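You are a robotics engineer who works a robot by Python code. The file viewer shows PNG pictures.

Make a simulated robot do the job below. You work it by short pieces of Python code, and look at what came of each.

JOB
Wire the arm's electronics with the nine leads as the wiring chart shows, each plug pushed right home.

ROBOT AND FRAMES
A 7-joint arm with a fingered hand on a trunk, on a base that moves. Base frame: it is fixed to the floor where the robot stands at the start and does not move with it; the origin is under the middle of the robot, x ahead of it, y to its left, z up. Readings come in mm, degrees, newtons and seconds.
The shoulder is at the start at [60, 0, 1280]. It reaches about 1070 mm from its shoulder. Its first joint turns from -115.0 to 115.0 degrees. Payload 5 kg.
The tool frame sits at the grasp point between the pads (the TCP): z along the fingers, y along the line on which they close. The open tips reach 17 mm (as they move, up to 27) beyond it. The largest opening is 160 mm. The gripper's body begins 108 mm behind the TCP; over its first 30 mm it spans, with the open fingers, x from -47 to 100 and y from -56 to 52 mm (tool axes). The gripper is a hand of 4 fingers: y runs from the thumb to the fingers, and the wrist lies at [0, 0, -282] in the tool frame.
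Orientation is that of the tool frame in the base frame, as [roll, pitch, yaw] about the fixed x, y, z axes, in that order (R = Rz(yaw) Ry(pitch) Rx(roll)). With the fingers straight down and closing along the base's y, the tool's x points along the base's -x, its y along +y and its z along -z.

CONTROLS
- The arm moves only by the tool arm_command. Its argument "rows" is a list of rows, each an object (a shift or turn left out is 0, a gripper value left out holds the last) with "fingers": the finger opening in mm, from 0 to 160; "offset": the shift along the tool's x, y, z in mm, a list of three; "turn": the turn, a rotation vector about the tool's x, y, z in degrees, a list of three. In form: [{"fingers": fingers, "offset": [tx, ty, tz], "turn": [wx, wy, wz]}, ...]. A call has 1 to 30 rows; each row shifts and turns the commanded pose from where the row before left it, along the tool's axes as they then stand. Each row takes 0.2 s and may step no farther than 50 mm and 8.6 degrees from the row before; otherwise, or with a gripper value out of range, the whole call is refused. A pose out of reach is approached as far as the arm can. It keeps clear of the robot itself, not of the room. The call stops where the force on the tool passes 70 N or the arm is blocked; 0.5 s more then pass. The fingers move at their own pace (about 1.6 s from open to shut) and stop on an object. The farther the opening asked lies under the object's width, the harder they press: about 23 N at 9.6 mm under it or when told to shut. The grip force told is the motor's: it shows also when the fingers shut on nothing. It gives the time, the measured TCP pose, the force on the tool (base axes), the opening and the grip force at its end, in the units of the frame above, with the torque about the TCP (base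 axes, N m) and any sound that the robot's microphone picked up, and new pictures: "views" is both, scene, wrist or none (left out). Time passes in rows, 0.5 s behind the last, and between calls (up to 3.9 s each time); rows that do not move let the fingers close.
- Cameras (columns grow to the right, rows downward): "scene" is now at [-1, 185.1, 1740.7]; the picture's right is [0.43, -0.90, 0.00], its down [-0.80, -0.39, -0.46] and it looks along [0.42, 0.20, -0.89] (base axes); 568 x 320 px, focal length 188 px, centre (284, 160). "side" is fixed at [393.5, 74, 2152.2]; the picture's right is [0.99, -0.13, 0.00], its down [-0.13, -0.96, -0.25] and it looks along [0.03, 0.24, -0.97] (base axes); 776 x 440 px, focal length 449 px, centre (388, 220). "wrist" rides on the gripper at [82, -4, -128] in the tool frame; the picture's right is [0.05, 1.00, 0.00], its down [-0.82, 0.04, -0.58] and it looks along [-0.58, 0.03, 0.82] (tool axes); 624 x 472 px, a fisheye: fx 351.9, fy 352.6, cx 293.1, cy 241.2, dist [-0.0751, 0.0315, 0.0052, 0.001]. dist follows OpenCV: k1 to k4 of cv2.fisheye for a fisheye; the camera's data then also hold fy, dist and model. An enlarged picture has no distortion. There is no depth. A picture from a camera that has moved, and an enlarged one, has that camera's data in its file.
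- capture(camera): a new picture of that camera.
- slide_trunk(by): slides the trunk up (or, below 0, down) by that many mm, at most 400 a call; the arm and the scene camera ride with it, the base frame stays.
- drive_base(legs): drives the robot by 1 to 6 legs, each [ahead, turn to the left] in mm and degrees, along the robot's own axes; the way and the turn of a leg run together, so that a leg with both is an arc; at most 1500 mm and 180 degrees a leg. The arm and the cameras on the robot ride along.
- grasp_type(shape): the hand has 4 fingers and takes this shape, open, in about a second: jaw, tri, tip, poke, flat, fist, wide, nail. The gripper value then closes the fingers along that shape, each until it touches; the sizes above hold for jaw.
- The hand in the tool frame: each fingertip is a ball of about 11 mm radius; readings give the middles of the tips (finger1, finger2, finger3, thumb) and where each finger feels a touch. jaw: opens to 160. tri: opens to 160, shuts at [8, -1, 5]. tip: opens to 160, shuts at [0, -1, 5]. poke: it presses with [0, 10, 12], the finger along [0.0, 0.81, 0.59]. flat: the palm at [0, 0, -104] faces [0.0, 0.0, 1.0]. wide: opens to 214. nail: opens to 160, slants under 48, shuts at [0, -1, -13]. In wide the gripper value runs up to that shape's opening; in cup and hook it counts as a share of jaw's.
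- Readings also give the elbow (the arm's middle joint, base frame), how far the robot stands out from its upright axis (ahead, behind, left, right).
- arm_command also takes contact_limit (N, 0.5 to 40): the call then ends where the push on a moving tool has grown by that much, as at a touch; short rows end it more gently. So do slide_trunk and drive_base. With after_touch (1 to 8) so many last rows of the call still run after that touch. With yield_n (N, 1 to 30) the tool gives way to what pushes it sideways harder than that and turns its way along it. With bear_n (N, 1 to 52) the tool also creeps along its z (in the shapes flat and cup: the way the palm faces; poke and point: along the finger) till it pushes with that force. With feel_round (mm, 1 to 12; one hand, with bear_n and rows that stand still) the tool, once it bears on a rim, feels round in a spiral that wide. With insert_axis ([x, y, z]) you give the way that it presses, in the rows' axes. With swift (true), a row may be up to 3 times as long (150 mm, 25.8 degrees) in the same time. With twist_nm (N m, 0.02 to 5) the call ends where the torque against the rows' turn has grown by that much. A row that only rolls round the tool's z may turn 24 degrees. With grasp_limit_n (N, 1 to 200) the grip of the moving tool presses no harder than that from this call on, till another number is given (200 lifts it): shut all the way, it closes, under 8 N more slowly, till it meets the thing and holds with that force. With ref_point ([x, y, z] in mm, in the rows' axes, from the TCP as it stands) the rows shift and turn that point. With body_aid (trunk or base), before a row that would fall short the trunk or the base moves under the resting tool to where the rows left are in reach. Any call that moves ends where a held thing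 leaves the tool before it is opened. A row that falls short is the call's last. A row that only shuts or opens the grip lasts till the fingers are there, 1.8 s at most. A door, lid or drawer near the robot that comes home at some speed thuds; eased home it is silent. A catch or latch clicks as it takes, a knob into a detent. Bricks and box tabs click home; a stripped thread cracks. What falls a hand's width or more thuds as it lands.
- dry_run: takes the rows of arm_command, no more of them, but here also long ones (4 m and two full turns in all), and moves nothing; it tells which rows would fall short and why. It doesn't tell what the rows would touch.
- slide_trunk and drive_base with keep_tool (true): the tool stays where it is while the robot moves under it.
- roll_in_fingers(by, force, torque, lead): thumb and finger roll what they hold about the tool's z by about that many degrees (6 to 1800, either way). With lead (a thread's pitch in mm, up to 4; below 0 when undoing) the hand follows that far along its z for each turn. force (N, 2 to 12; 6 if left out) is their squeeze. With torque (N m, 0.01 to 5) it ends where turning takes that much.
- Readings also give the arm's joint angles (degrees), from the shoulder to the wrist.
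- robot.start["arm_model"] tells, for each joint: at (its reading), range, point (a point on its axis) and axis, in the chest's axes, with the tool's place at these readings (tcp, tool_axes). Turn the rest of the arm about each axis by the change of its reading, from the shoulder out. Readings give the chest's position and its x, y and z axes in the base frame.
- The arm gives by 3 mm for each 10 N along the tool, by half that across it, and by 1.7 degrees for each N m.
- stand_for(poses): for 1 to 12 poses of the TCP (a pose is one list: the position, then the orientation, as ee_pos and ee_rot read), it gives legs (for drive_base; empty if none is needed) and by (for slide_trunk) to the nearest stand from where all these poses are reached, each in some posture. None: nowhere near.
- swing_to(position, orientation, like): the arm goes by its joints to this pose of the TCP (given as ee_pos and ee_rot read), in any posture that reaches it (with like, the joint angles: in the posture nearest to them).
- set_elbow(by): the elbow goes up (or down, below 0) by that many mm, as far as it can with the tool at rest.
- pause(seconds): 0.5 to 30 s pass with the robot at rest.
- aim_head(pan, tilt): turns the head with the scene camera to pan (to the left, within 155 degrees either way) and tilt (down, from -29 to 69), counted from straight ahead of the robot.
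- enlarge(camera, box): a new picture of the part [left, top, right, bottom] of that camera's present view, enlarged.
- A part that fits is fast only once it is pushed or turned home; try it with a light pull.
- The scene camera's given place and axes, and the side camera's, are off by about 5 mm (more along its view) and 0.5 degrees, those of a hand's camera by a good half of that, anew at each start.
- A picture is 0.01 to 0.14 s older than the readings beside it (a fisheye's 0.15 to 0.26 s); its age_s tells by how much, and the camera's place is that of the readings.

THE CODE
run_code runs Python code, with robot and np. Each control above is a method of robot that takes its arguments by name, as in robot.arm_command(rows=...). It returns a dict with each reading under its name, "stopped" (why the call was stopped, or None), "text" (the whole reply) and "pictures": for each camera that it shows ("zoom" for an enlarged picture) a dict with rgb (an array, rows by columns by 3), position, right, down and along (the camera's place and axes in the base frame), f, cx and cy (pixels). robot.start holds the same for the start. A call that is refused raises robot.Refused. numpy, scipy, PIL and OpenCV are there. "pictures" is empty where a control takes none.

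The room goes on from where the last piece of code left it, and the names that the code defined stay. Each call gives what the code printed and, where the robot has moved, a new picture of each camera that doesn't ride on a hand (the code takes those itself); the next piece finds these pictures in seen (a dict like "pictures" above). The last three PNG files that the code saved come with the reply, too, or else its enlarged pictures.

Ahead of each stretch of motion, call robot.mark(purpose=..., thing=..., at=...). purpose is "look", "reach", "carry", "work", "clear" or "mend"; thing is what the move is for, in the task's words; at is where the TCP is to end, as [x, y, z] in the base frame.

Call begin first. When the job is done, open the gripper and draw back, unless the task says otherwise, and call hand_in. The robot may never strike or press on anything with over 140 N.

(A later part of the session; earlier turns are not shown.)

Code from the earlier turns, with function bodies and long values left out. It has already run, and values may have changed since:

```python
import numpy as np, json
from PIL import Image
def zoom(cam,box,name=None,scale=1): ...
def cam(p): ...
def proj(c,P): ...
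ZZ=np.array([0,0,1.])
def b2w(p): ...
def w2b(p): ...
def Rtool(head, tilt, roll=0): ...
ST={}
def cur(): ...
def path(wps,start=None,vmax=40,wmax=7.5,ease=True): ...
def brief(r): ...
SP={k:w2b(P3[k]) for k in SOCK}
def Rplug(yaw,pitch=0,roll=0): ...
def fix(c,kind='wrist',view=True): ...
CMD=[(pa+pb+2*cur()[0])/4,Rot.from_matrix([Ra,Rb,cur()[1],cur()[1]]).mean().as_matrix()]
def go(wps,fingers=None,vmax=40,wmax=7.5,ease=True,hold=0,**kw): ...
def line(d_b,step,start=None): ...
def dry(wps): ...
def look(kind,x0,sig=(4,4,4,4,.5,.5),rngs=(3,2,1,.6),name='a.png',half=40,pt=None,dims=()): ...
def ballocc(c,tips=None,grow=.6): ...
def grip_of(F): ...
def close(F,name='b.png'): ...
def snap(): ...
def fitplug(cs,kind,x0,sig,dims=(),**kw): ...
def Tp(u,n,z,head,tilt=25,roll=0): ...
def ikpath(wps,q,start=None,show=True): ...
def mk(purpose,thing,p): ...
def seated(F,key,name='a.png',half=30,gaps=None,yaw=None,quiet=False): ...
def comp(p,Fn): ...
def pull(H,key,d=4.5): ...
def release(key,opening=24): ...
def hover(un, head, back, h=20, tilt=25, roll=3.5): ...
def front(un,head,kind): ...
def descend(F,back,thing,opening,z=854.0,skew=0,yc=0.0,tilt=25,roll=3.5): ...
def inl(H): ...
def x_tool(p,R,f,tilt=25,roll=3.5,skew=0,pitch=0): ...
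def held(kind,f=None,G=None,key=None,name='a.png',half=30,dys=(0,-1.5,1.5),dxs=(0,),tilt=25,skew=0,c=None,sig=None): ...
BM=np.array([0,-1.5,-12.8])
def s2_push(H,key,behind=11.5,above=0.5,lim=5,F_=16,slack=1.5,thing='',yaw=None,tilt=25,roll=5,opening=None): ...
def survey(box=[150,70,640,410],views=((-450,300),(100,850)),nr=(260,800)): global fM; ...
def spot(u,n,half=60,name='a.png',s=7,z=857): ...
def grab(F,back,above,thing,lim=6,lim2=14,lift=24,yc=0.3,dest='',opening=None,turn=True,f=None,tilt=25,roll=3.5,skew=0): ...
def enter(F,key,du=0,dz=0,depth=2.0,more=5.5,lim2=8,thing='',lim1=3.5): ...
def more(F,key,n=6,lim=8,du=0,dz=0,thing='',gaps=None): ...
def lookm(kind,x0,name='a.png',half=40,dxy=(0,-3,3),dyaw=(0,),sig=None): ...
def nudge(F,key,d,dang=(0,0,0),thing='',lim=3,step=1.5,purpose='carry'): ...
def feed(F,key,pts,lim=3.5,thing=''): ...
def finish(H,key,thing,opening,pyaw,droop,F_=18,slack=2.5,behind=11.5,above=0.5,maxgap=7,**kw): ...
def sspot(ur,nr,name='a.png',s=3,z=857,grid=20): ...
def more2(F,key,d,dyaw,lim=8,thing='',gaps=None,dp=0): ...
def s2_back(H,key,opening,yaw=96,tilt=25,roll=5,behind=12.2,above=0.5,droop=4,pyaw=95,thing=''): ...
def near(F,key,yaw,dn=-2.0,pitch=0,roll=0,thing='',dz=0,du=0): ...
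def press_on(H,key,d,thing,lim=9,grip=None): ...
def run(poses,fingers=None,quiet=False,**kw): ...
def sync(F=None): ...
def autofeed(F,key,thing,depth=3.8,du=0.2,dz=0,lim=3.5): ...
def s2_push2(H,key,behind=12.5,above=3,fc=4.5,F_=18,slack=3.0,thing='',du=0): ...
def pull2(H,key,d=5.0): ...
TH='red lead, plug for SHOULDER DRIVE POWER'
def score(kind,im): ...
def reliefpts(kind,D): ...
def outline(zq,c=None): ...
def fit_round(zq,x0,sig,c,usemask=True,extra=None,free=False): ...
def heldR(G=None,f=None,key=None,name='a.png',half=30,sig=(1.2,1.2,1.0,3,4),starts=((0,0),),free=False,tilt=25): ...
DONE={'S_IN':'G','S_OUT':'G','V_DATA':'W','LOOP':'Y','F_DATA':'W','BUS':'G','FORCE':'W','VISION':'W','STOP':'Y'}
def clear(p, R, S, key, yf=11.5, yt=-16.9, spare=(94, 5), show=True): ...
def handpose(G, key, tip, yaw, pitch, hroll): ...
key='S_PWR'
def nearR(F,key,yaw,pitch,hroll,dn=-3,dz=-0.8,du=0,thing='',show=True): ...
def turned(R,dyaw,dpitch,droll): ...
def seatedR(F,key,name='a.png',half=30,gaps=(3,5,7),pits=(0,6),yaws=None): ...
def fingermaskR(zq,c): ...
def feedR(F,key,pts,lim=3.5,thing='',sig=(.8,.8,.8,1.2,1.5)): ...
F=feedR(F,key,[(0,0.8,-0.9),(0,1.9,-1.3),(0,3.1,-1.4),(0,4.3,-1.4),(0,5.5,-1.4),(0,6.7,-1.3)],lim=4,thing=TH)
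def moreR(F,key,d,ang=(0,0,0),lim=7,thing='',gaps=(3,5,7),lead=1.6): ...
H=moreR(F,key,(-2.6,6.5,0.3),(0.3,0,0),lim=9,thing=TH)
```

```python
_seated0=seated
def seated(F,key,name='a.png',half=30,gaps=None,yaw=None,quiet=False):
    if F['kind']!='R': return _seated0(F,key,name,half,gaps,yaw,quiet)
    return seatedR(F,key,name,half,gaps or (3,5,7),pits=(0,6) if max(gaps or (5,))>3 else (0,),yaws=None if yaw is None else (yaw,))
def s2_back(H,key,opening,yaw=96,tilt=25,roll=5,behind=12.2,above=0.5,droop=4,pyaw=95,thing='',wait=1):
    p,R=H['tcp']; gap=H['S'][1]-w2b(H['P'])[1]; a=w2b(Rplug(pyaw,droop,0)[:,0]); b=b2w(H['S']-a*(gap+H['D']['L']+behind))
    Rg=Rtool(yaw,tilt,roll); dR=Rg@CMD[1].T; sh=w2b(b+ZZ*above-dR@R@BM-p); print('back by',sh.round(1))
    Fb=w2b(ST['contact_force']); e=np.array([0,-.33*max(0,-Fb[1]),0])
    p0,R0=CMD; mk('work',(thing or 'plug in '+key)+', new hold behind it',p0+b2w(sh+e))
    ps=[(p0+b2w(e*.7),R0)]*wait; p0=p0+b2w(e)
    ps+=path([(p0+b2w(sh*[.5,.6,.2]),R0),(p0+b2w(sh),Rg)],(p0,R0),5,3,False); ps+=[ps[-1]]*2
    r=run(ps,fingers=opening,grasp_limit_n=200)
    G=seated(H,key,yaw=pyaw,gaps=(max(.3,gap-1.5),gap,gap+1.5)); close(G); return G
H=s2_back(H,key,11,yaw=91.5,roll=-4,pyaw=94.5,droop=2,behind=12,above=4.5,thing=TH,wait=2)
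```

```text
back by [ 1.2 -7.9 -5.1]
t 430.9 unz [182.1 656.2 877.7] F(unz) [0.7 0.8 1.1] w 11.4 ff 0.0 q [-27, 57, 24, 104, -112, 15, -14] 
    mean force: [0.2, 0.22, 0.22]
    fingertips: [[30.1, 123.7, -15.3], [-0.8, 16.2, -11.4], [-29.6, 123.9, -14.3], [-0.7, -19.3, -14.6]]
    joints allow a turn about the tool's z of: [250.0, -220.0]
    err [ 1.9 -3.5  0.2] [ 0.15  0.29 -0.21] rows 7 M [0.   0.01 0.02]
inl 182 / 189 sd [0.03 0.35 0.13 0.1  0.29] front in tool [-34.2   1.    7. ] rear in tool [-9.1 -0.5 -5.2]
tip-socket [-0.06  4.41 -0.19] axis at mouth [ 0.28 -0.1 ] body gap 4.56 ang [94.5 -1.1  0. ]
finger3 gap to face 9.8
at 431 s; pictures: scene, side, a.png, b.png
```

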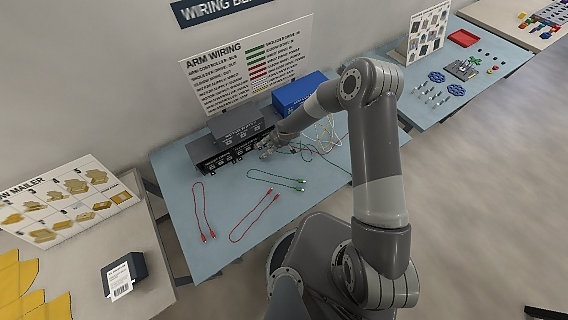

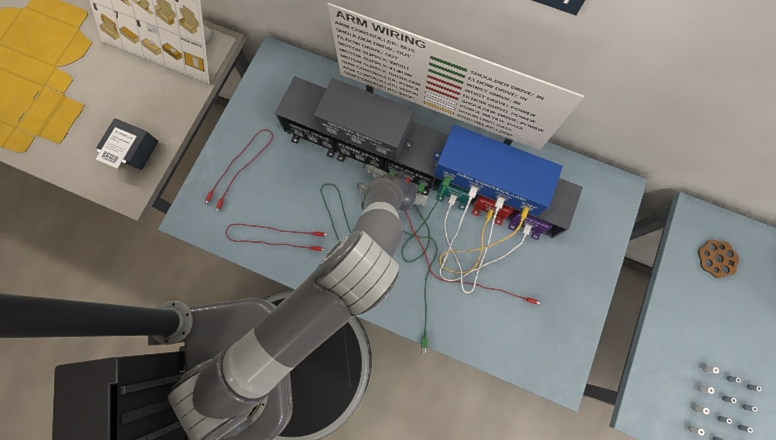

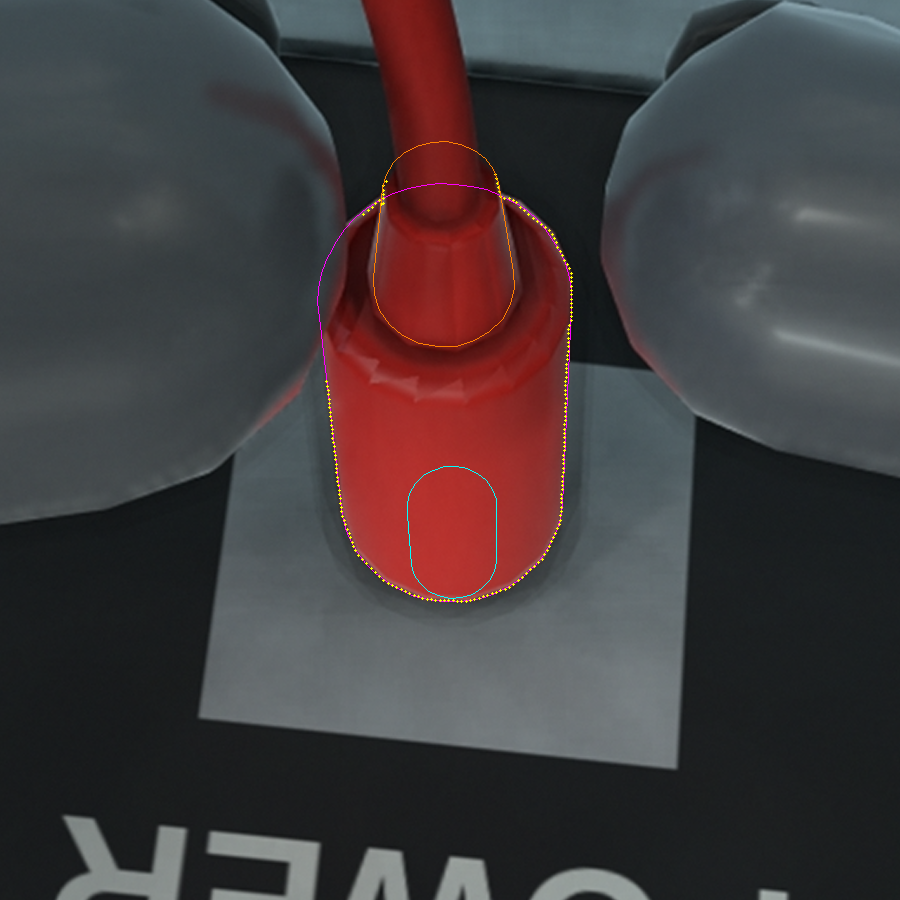

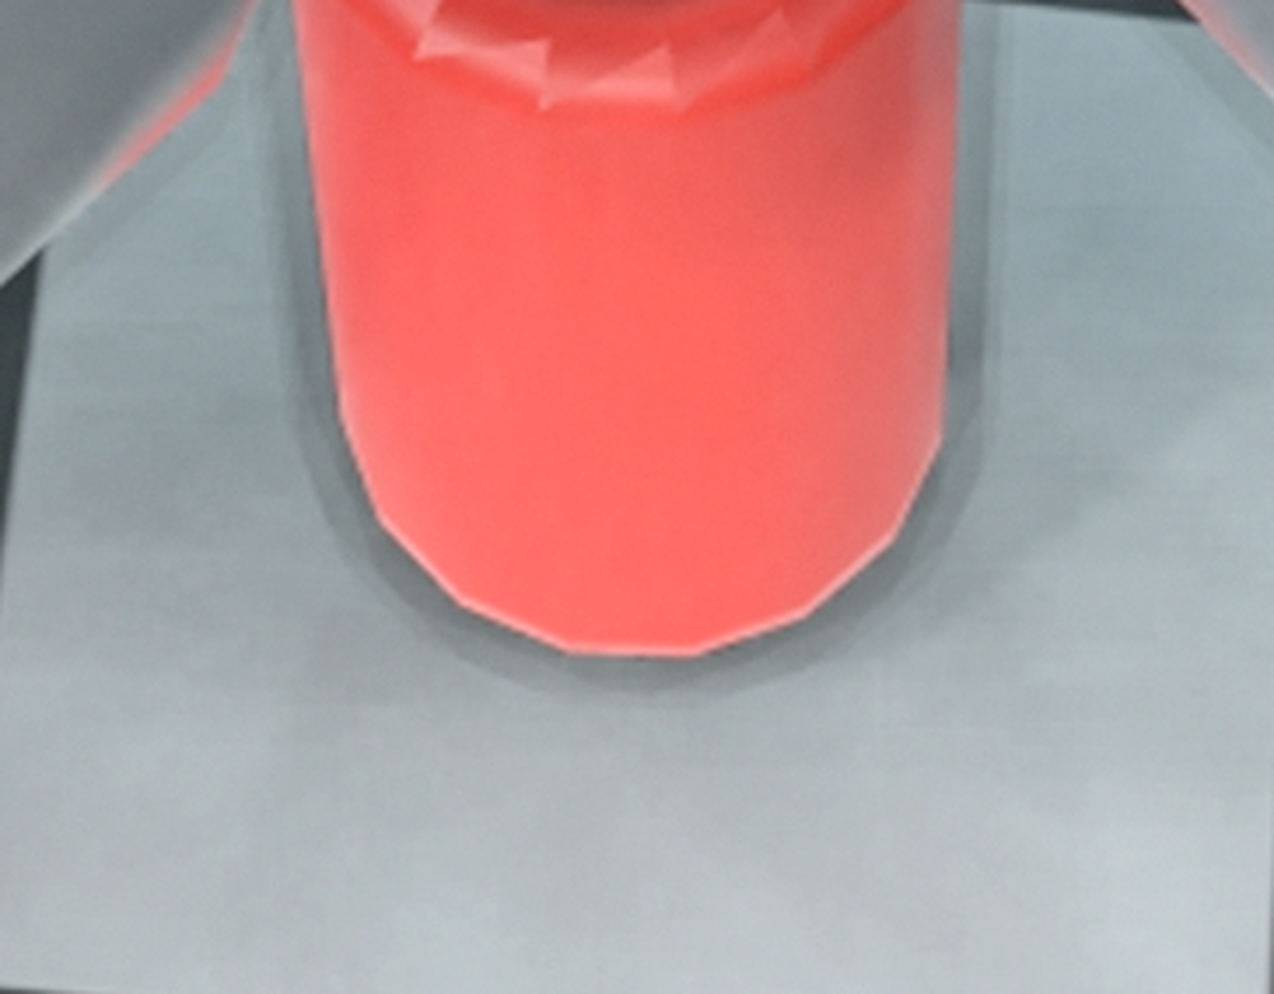

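```python
H=s2_push2(H,key,behind=11.3,above=4.0,fc=2.6,F_=18,slack=3.2,thing=TH)
clear(*H['tcp'],H['S'],key,yf=ST['fingertips'][1][1],yt=ST['fingertips'][3][1],spare=ST['fingertips'][2][1:])
```

```text
shift [-0.2  0.2  1.1] straighten [-3.3  0.  -0.3] gap 4.6
closed 0.0 5.0 [[29.8, 122.5, -13.3], [0.3, 9.4, -10.2], [-29.6, 122.2, -13.5], [-0.1, -14.4, -13.8]] [None, [-1.8, 0.6, -6.7], None, [-1.1, -3.9, -7.6]]
t 434.1 unz [178.9 663.8 879. ] F(unz) [  1.5 -15.4   0.1] w 0.0 ff 22.9 q [-29, 57, 22, 103, -105, 14, -18] 
    fingertips: [[30.4, 102.3, -0.5], [-0.2, 7.6, -11.0], [-30.0, 102.6, 0.7], [-0.1, -14.4, -13.8]]
    touch: [[36.1, 107.7, 8.0], [-2.5, 0.6, -4.9], [-37.5, 99.3, 5.2], [-5.6, -5.1, -3.2]]
    joints allow a turn about the tool's z of: [250.0, -230.0]
    heard: snap
    err [ 3.2 -8.9 -0.2] [-0.17  0.73 -0.4 ] rows 9 M [-0.03  0.36 -0.02]
inl 82 / 82 sd [0.06 0.61 0.15 0.86 4.69] front in tool [-33.5  -1.9   6.3] rear in tool [-7.9 -1.  -5. ]
tip-socket [-0.02  9.58  0.17] axis at mouth [-0.13  0.01] body gap -0.58 ang [89.4  1.   0. ]
finger3 gap to face -4.0
{'thumb': 1.2, 'finger': 1.5, 'spare': 33.6, 'th_cable': 2.3, 'fi_cable': -1.8, 'face': -3.5, 'table': -1.9}
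at 434 s; pictures: scene, side, a.png, b.png
```

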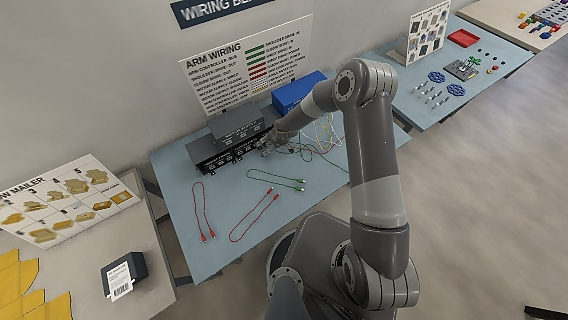

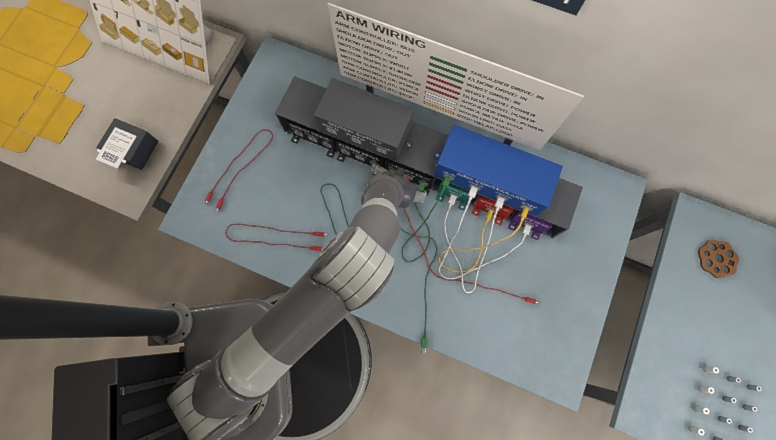

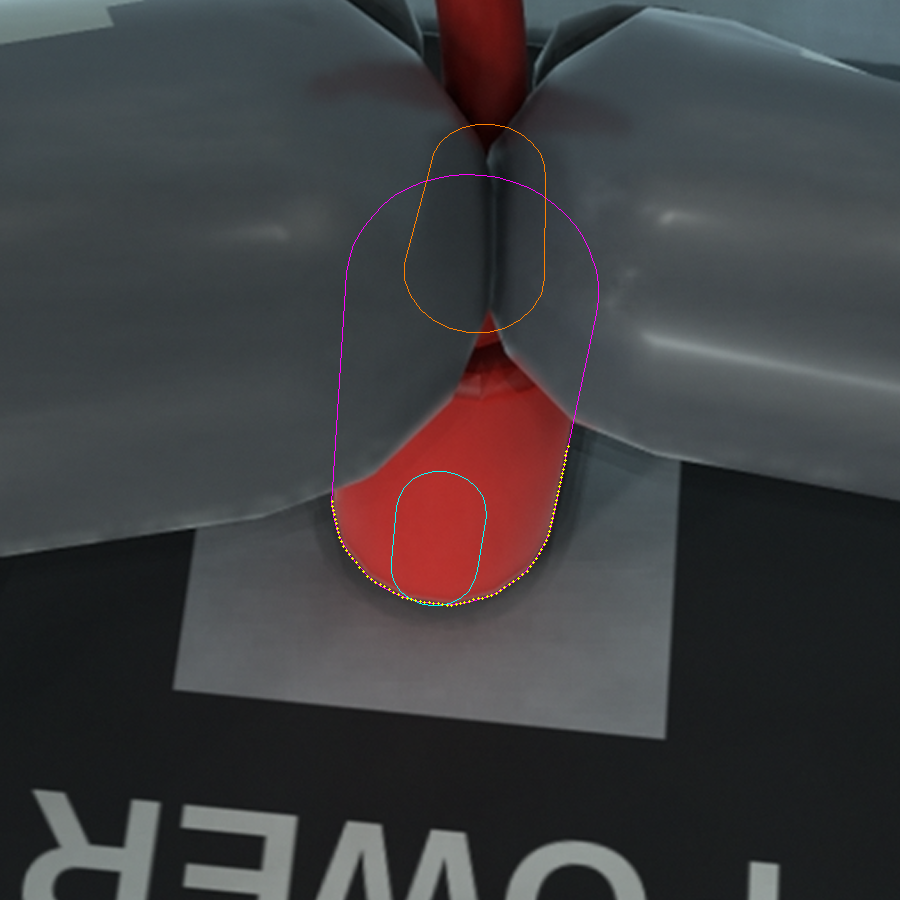

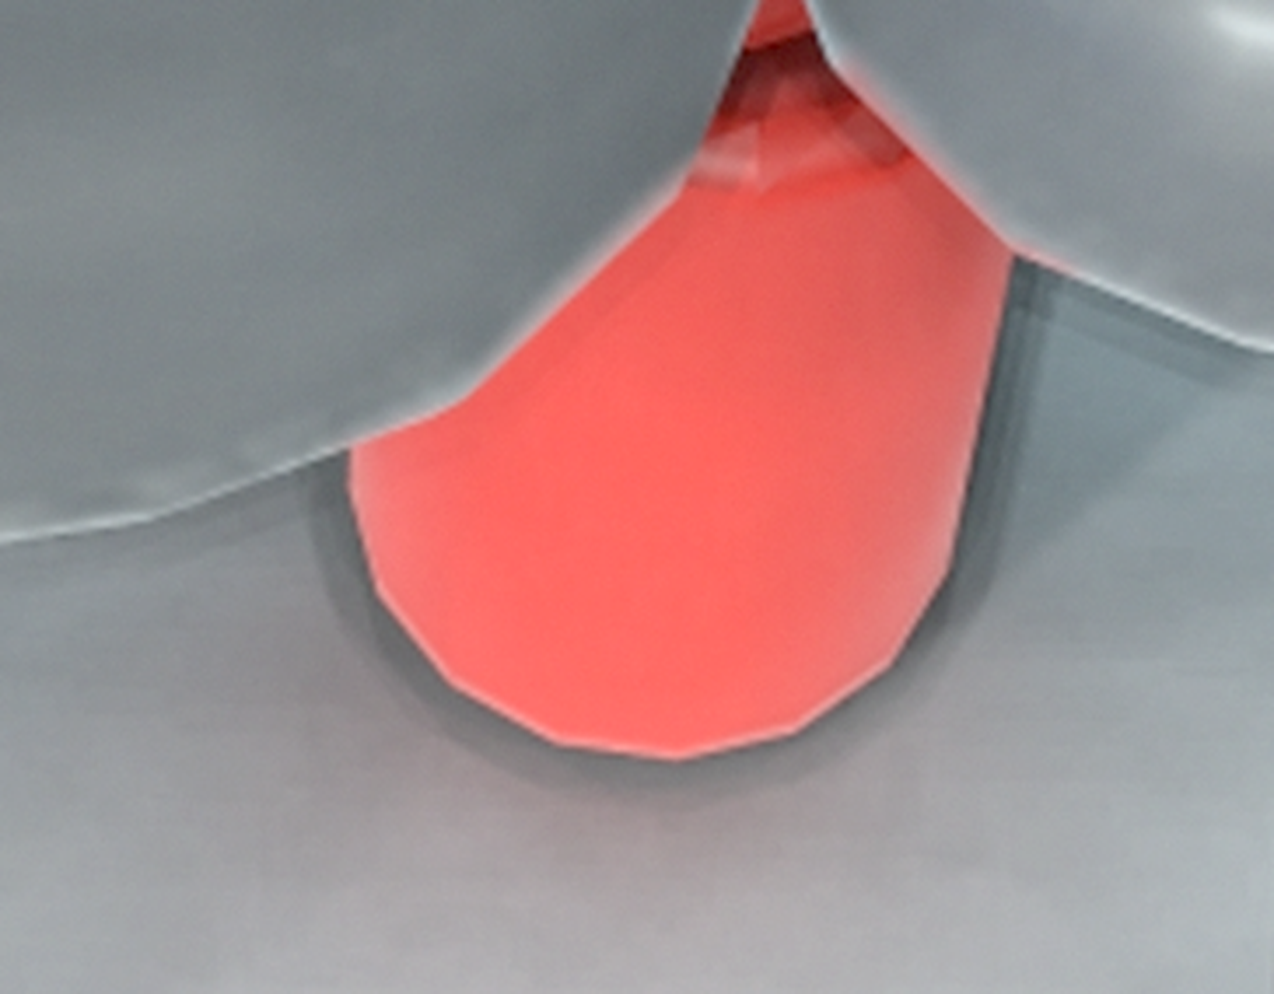

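```python
def pull3(H,key,d=4.0):
    p,R=cur(); mk('work','light pull on the plug in '+key,p+b2w([0,-3,0]))
    Fb=w2b(ST['contact_force']); e=-comp(p,max(0,-Fb[1]))*[.8,1.15,0]
    q=(CMD[0]+b2w(e),CMD[1]); ps=[q]+line([0.2,-d,0],2.1,start=q); ps+=[ps[-1]]*2
    r=run(ps,fingers=0,grasp_limit_n=5); return seated(H,key,yaw=90.5,gaps=(0.3,2.5))
H=pull3(H,key); DONE[key]='R'
if H['S'][1]-w2b(H['P'])[1]<1.3:
    r=release('SHOULDER DRIVE POWER',16); brief(r)
    H=seated(H,key,gaps=(0.3,2.5),yaw=90)
    survey(views=((-100,700),),nr=(220,760))
    zc=spot(403,280,50,'c.png')
```

```text
t 435.6 unz [176.6 662.5 880.1] F(unz) [0.7 2.7 2.2] w 0.0 ff 4.9 q [-28, 56, 23, 104, -107, 14, -17] 
    mean force: [1.34, 1.89, 1.96]
    fingertips: [[29.9, 99.2, 2.1], [-0.2, 7.6, -11.0], [-30.1, 97.4, 4.4], [0.5, -14.5, -12.8]]
    touch: [[36.3, 105.3, 9.3], [-3.7, 1.3, -4.6], [-39.2, 97.0, 7.7], [-3.6, -5.6, -4.9]]
    joints allow a turn about the tool's z of: [250.0, -230.0]
    err [ 0.1 -1.3  0.9] [-0.08  0.82 -0.36] rows 5 M [-0.06  0.34  0.  ]
inl 82 / 82 sd [0.07 0.63 0.15 1.07 4.65] front in tool [-34.2  -3.7   8.8] rear in tool [-8.9 -1.7 -3.1]
tip-socket [ 0.27  9.46 -0.  ] axis at mouth [-0.2   0.04] body gap -0.47 ang [87.2 -0.2  0. ]
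finger3 gap to face -3.7
t 437.3 unz [175.  653.  898.8] F(unz) [-0.1  0.6 -1.2] w 17.8 ff 0.0 q [-28, 53, 24, 107, -108, 15, -15] 
    fingertips: [[30.2, 125.8, -14.4], [0.1, 19.3, -11.9], [-30.1, 123.1, -14.7], [-0.4, -21.2, -13.6]]
    joints allow a turn about the tool's z of: [250.0, -230.0]
inl 169 / 177 sd [0.04 0.31 0.14 0.1  0.31] front in tool [-36.   -4.3  31.1] rear in tool [-10.6  -3.4  19.2]
tip-socket [0.1 8.9 0.1] axis at mouth [0.02 0.09] body gap 0.09 ang [89.5  0.   0. ]
finger3 gap to face 16.7
at 437 s; pictures: scene, side, a.png, b.png, c.png
```

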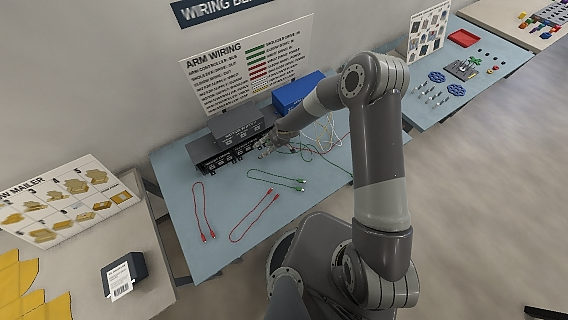

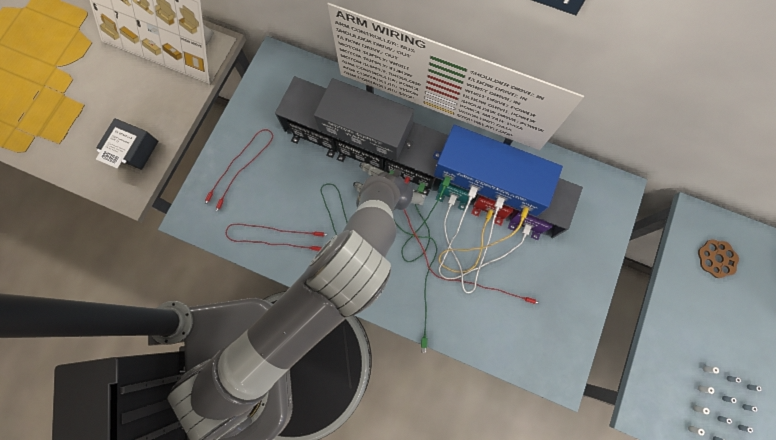

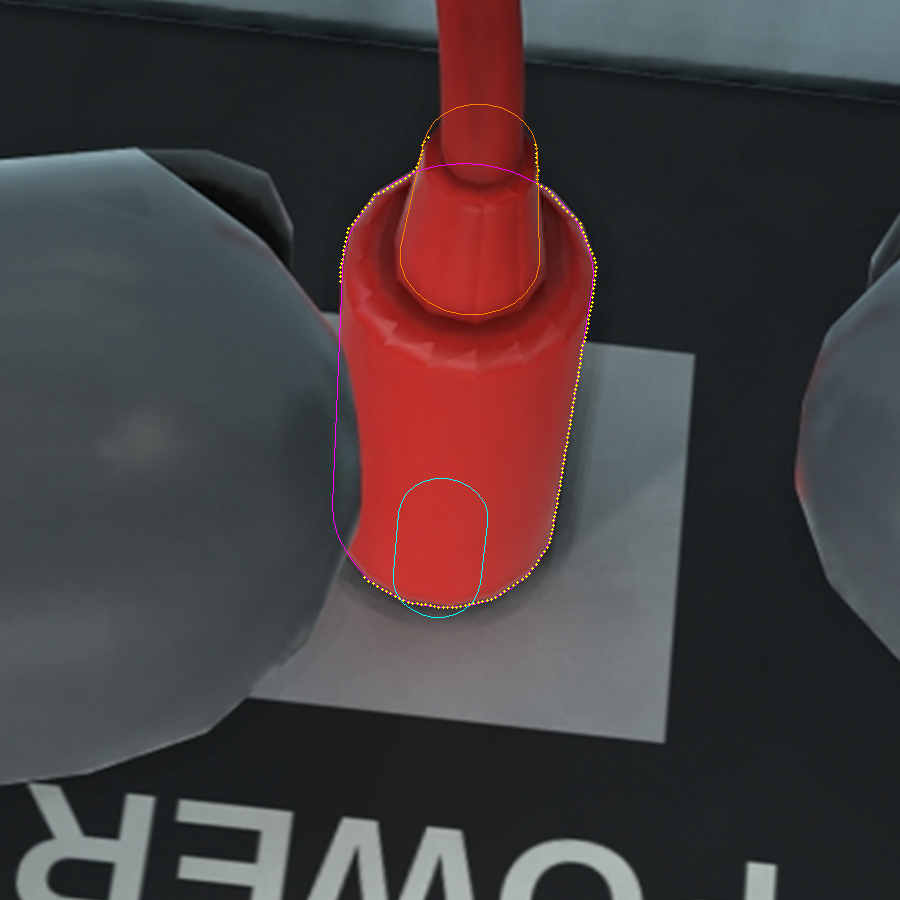

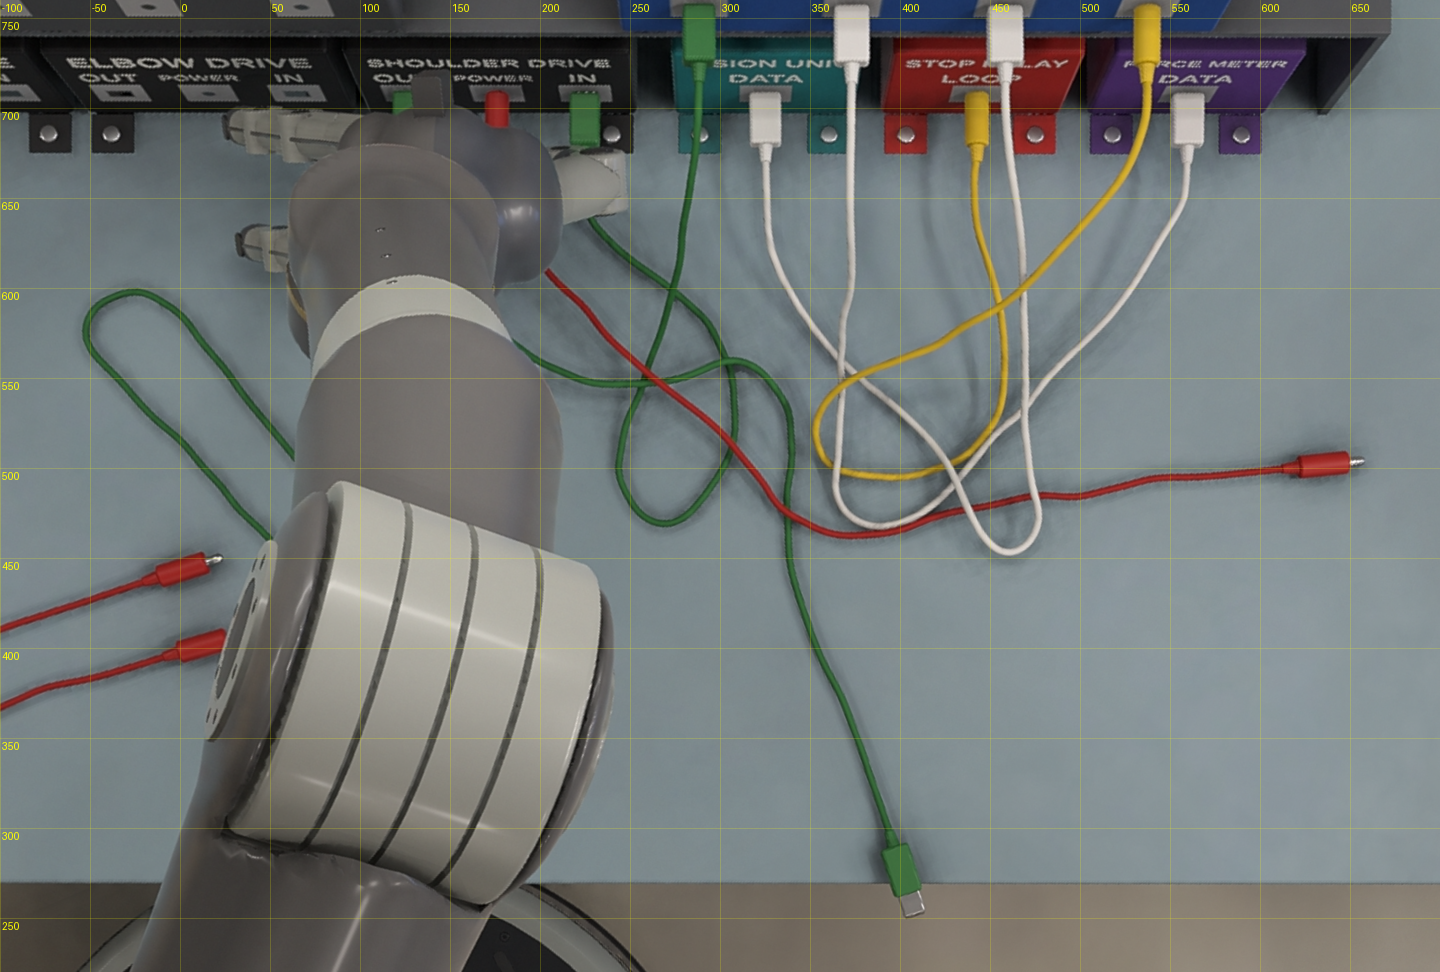

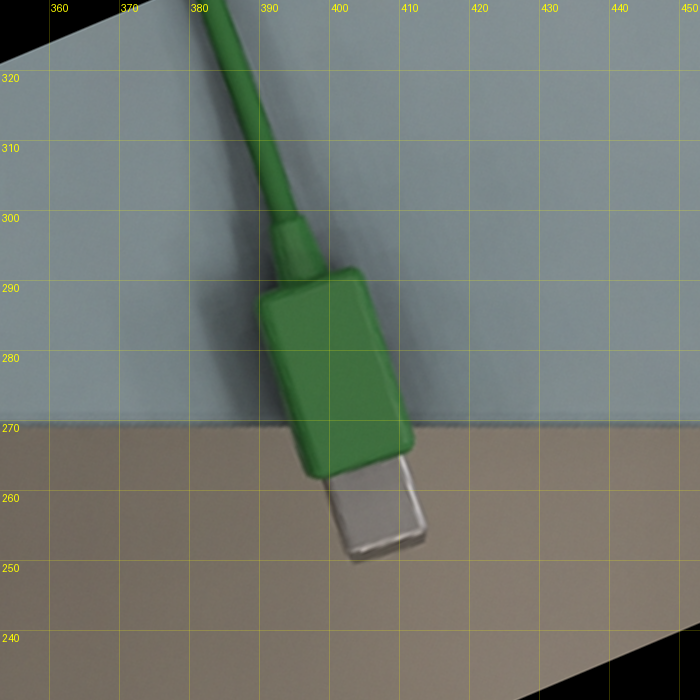

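```python
TH='red lead, plug for ELBOW DRIVE POWER'
un,hd=(0,444),15
sync(H)
hv=hover(un,hd,28,roll=3)
w=[Tp(160,600,945,82,25,-1),Tp(40,490,945,35,25,3),Tp(-12,442,908,hd,25,3),hv]
dry(w); ikpath(w,np.array(ST['joint angles']))
mk('reach',TH,hv[0])
r=go(w,fingers=21,vmax=40,hold=2)
F=lookm('R',front(un,hd,'R'))
```

```text
every row is in reach

end [-85.0, 47.0, 1.0, 124.0, -78.0, 32.0, 71.0] e 0.000 | q5 -125.0 -75.0 q6 10.0 35.0 q7 1.0 71.0 maxstep 13.0
t 440.4 unz [-16.9 438.1 876.8] F(unz) [-0.5  0.1 -0.9] w 20.1 ff 0.0 q [-47, 59, 41, 124, -112, 70, 67] 
    mean force: [0.19, 0.2, -0.18]
    fingertips: [[30.2, 125.8, -14.4], [0.0, 20.5, -11.9], [-30.1, 123.1, -14.7], [0.9, -23.7, -14.5]]
    joints allow a turn about the tool's z of: [140.0, -240.0]
    err [-1.4 -1.7  2.8] [-0.09 -0.06 -0.13] rows 15 M [ 0.01 -0.03 -0.02]
inl 136 x [ 16.6 447.3 857.1  17.4   0.5   0. ] tcp [-16.8 438.2 876.9] back 34.4 y at grip -1.8
at 440 s; pictures: scene, side, a.png
```

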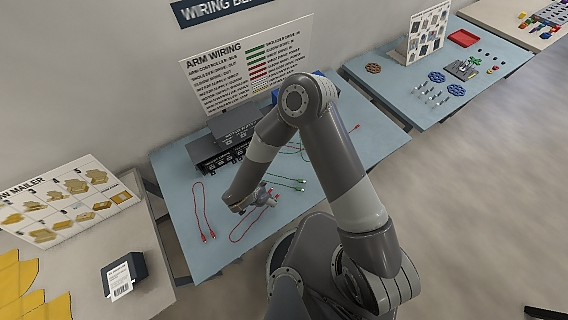

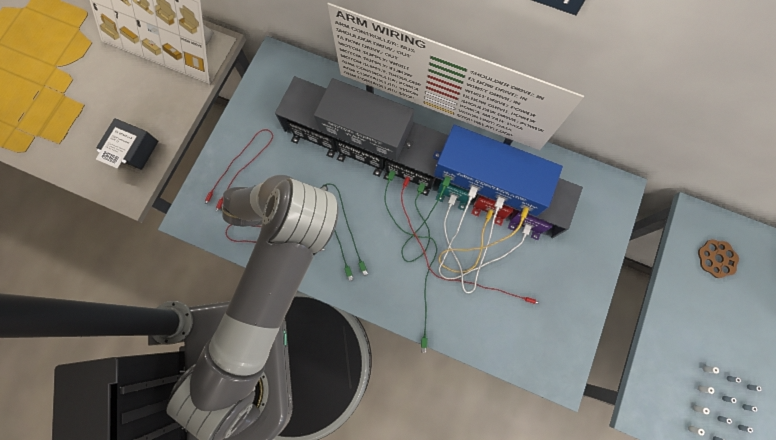

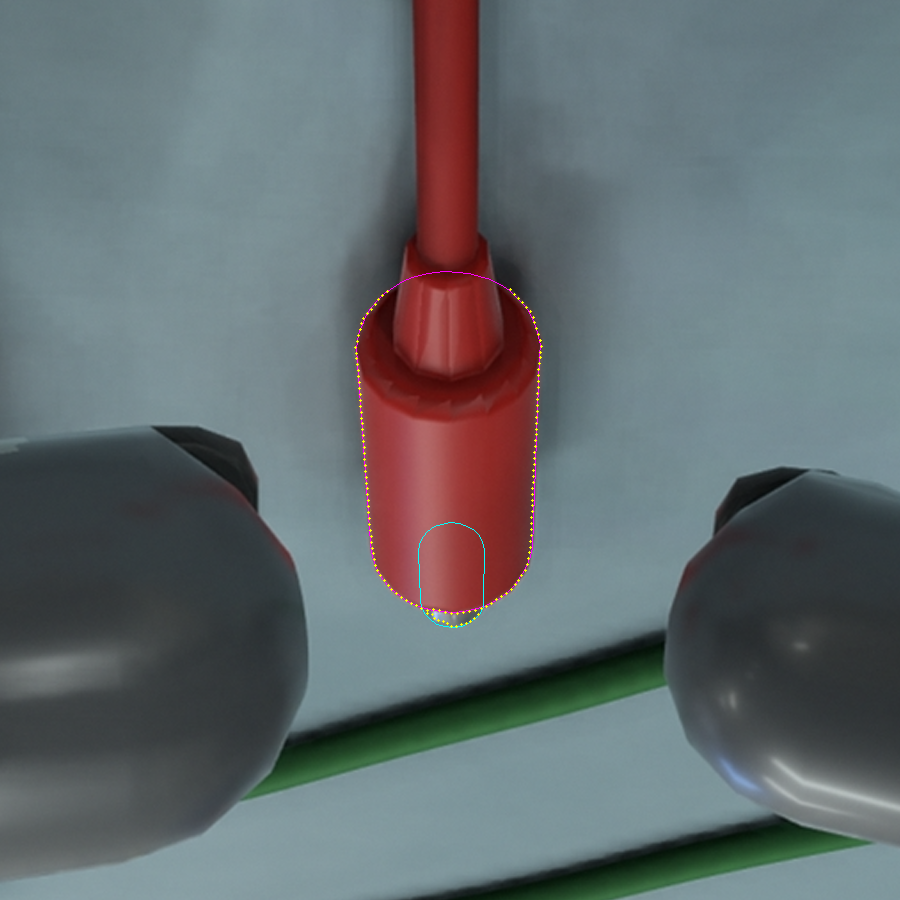

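```python
_held0=held
def held(kind,f=None,G=None,key=None,name='a.png',half=30,dys=(0,-1.5,1.5),dxs=(0,),tilt=25,skew=0,c=None,sig=None):
    if kind!='R': return _held0(kind,f,G,key,name,half,dys,dxs,tilt,skew,c,sig)
    if G is None: return heldR(f=(f[0]-.5,-.3,f[2]),key=key,name=name,tilt=tilt,starts=((0,0),(0,2.5),(0,-2.5),(-1,0),(1,0)),sig=(1.2,1.2,1.0,1.5,2.5))
    return heldR(G=G,key=key,name=name,sig=(.7,.7,.7,1.0,1.3),starts=((0,0),) if len(dys)==1 else ((0,0),(0,2),(-1,0),(1,0)))
F=descend(F,27.5,TH,19,z=855.0,skew=1.5,roll=3.2)
p,R=F['tcp']
if not ST['stopped']: F=grab(F,27.3,3.9,TH,lim=8,lim2=15,yc=0,roll=3.2,skew=1.5)
```

```text
t 442.1 unz [ -9.3 439.1 858.2] F(unz) [-0.1  0.3  0.9] w 20.0 ff 0.3 q [-47, 61, 39, 125, -116, 68, 68] STOP:stopped in row 6: the force on the tool changed by as much as was asked; the commanded pose now lies on the row's line, as far along as the tool got
    fingertips: [[30.2, 125.8, -14.4], [-0.4, 20.7, -11.0], [-30.1, 123.1, -14.7], [0.2, -21.8, -14.0]]
    joints allow a turn about the tool's z of: [140.0, -250.0]
    stopped in row 6: the force on the tool changed by as much as was asked; the commanded pose now lies on the row's line, as far along as the tool got
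    err [-1.  -1.7  6.1] [-0.22 -0.01 -0.3 ] rows 6 M [-0.03 -0.02 -0.01]
R fit [ 18.46 448.54 857.7   17.18   1.12   0.  ] sd [0.41 0.16 0.2  0.17 0.41 0.01] n 137 med 0.47
tcp cam [ -8.8 438.9 859.1] front in tool [-25.6   0.4  13.5] axis in tool [-0.915 -0.024  0.402]
back 28.9 y at grip 1.0 axis above tcp -1.4
at 442 s; pictures: scene, side, a.png
```

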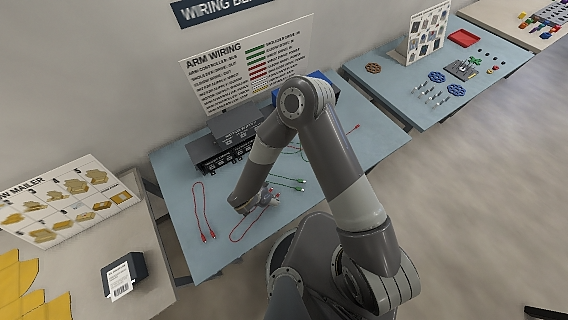

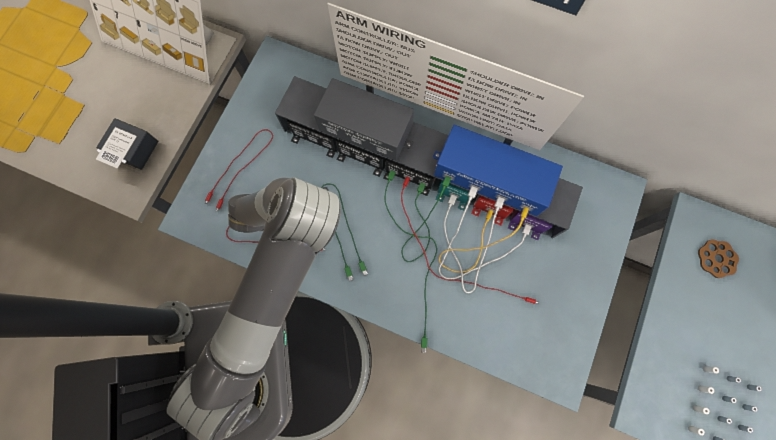

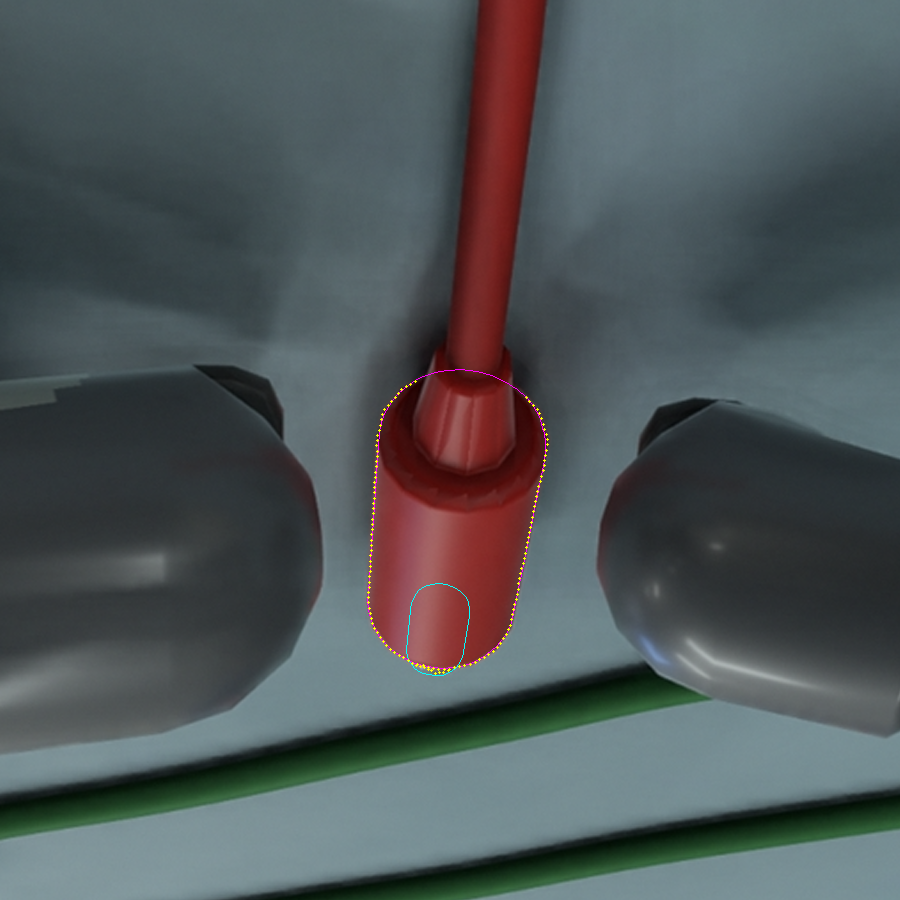

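```python
c=snap(); Image.fromarray(c['rgb']).resize((1248,944),Image.LANCZOS).save('a.png')
c0=fix(cam(robot.capture(camera='scene')['pictures']['scene']),'scene'); x,y=proj(c0,b2w([0,430,860])); zoom('scene',[x-24,y-22,x+24,y+14],'c.png',2)
H=fitplug(F['cs'],'R',F['x'],(4,4,4,3,1,.01),rngs=(1,.6,.4),occ=ballocc(c)); p,R=F['tcp']; d=H['P']-p; print('free depth: back %.1f above %.1f'%(d@H['R'][:,0],d[2]))
```

```text
R fit [ 18.01 448.37 857.95  17.2    0.98   0.  ] sd [0.45 0.18 0.24 0.16 0.38 0.01] n 137 med 0.39
free depth: back 28.4 above -1.2
at 442 s; pictures: a.png, c.png
```

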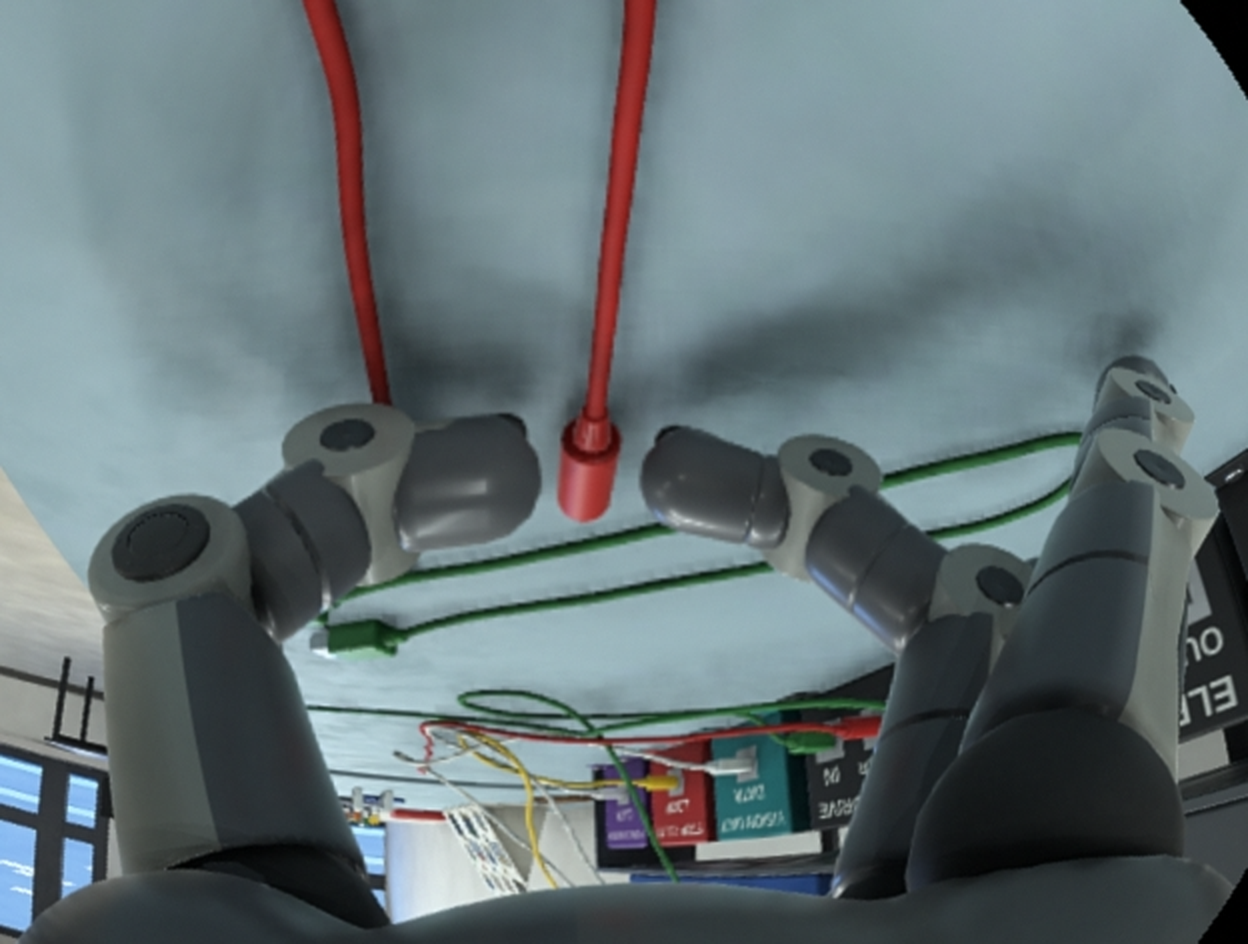

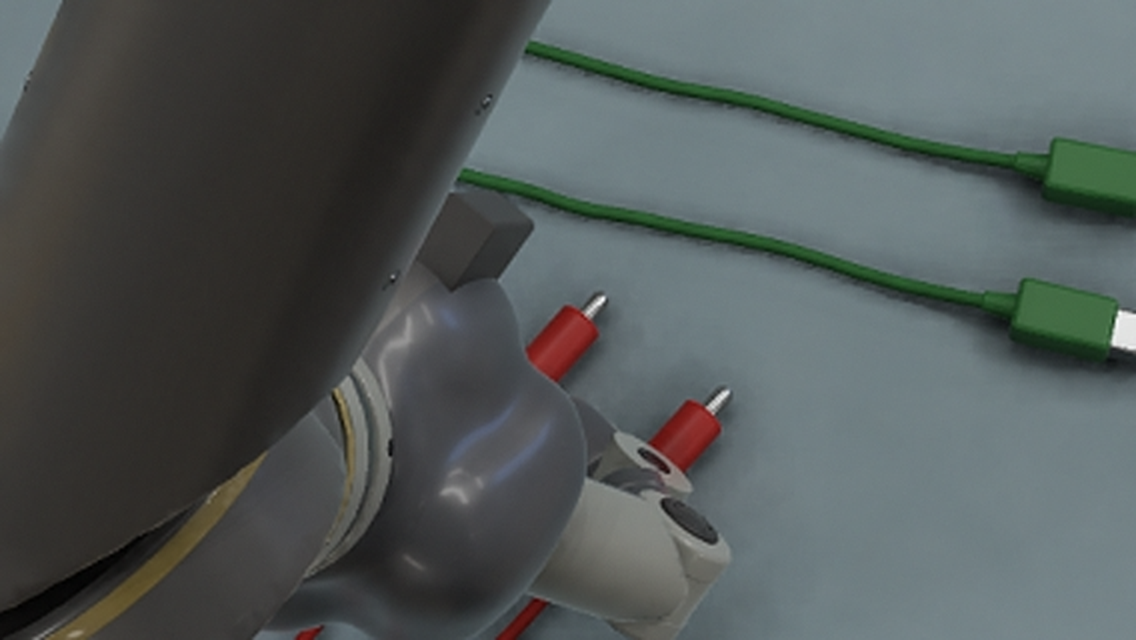

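```python
p0,R0=CMD; a=F['R'][:,0].copy(); a[2]=0; l=np.cross(ZZ,a); mk('reach',TH,p0+a*1.3-ZZ*5+l*1)
ps=[(p0-a*.8+l*.5,Rtool(14.5,25,3)),(p0-a*.8+l*1-ZZ*2.5,Rtool(12,25,3)),(p0-a*.3+l*1-ZZ*5,Rtool(12,25,3)),(p0+a*.5+l*1-ZZ*5,Rtool(15,25,3)),(p0+a*1.2+l*1-ZZ*5,Rtool(17.5,25,3))]; ps+=[ps[-1]]
r=run(ps,fingers=19,contact_limit=5)
F=look('R',F['x'],sig=(3,3,.6,4,1,.01)); p,R=F['tcp']; d=F['P']-p
print('back %.1f'%(d@F['R'][:,0]),'y at grip %.1f'%((R.T@(d-F['R'][:,0]*25))[1]),'axis above tcp %.1f'%d[2])
```

```text
t 443.7 unz [-11.  438.9 854. ] F(unz) [-1.6  0.3  0.9] w 19.3 ff 0.1 q [-48, 62, 38, 124, -115, 68, 68] 
    fingertips: [[30.2, 125.8, -14.4], [-0.4, 20.7, -11.0], [-30.1, 123.1, -14.7], [0.2, -21.8, -14.0]]
    touch: [-, -, -, [2.1, -43.1, -6.6]]
    joints allow a turn about the tool's z of: [140.0, -250.0]
    err [-2.6 -1.5  0.8] [-0.37 -0.04 -0.35] rows 6 M [-0.06 -0.01 -0.01]
R fit [ 18.07 448.23 856.93  17.66   1.16   0.  ] sd [0.44 0.17 0.21 0.15 0.41 0.01] n 133 med 0.4
tcp cam [ -9.1 438.2 854.3] front in tool [-27.3   1.6   9.8] axis in tool [-0.916  0.006  0.401]
back 29.0 y at grip 1.4 axis above tcp 2.6
at 444 s; pictures: scene, side, a.png
```

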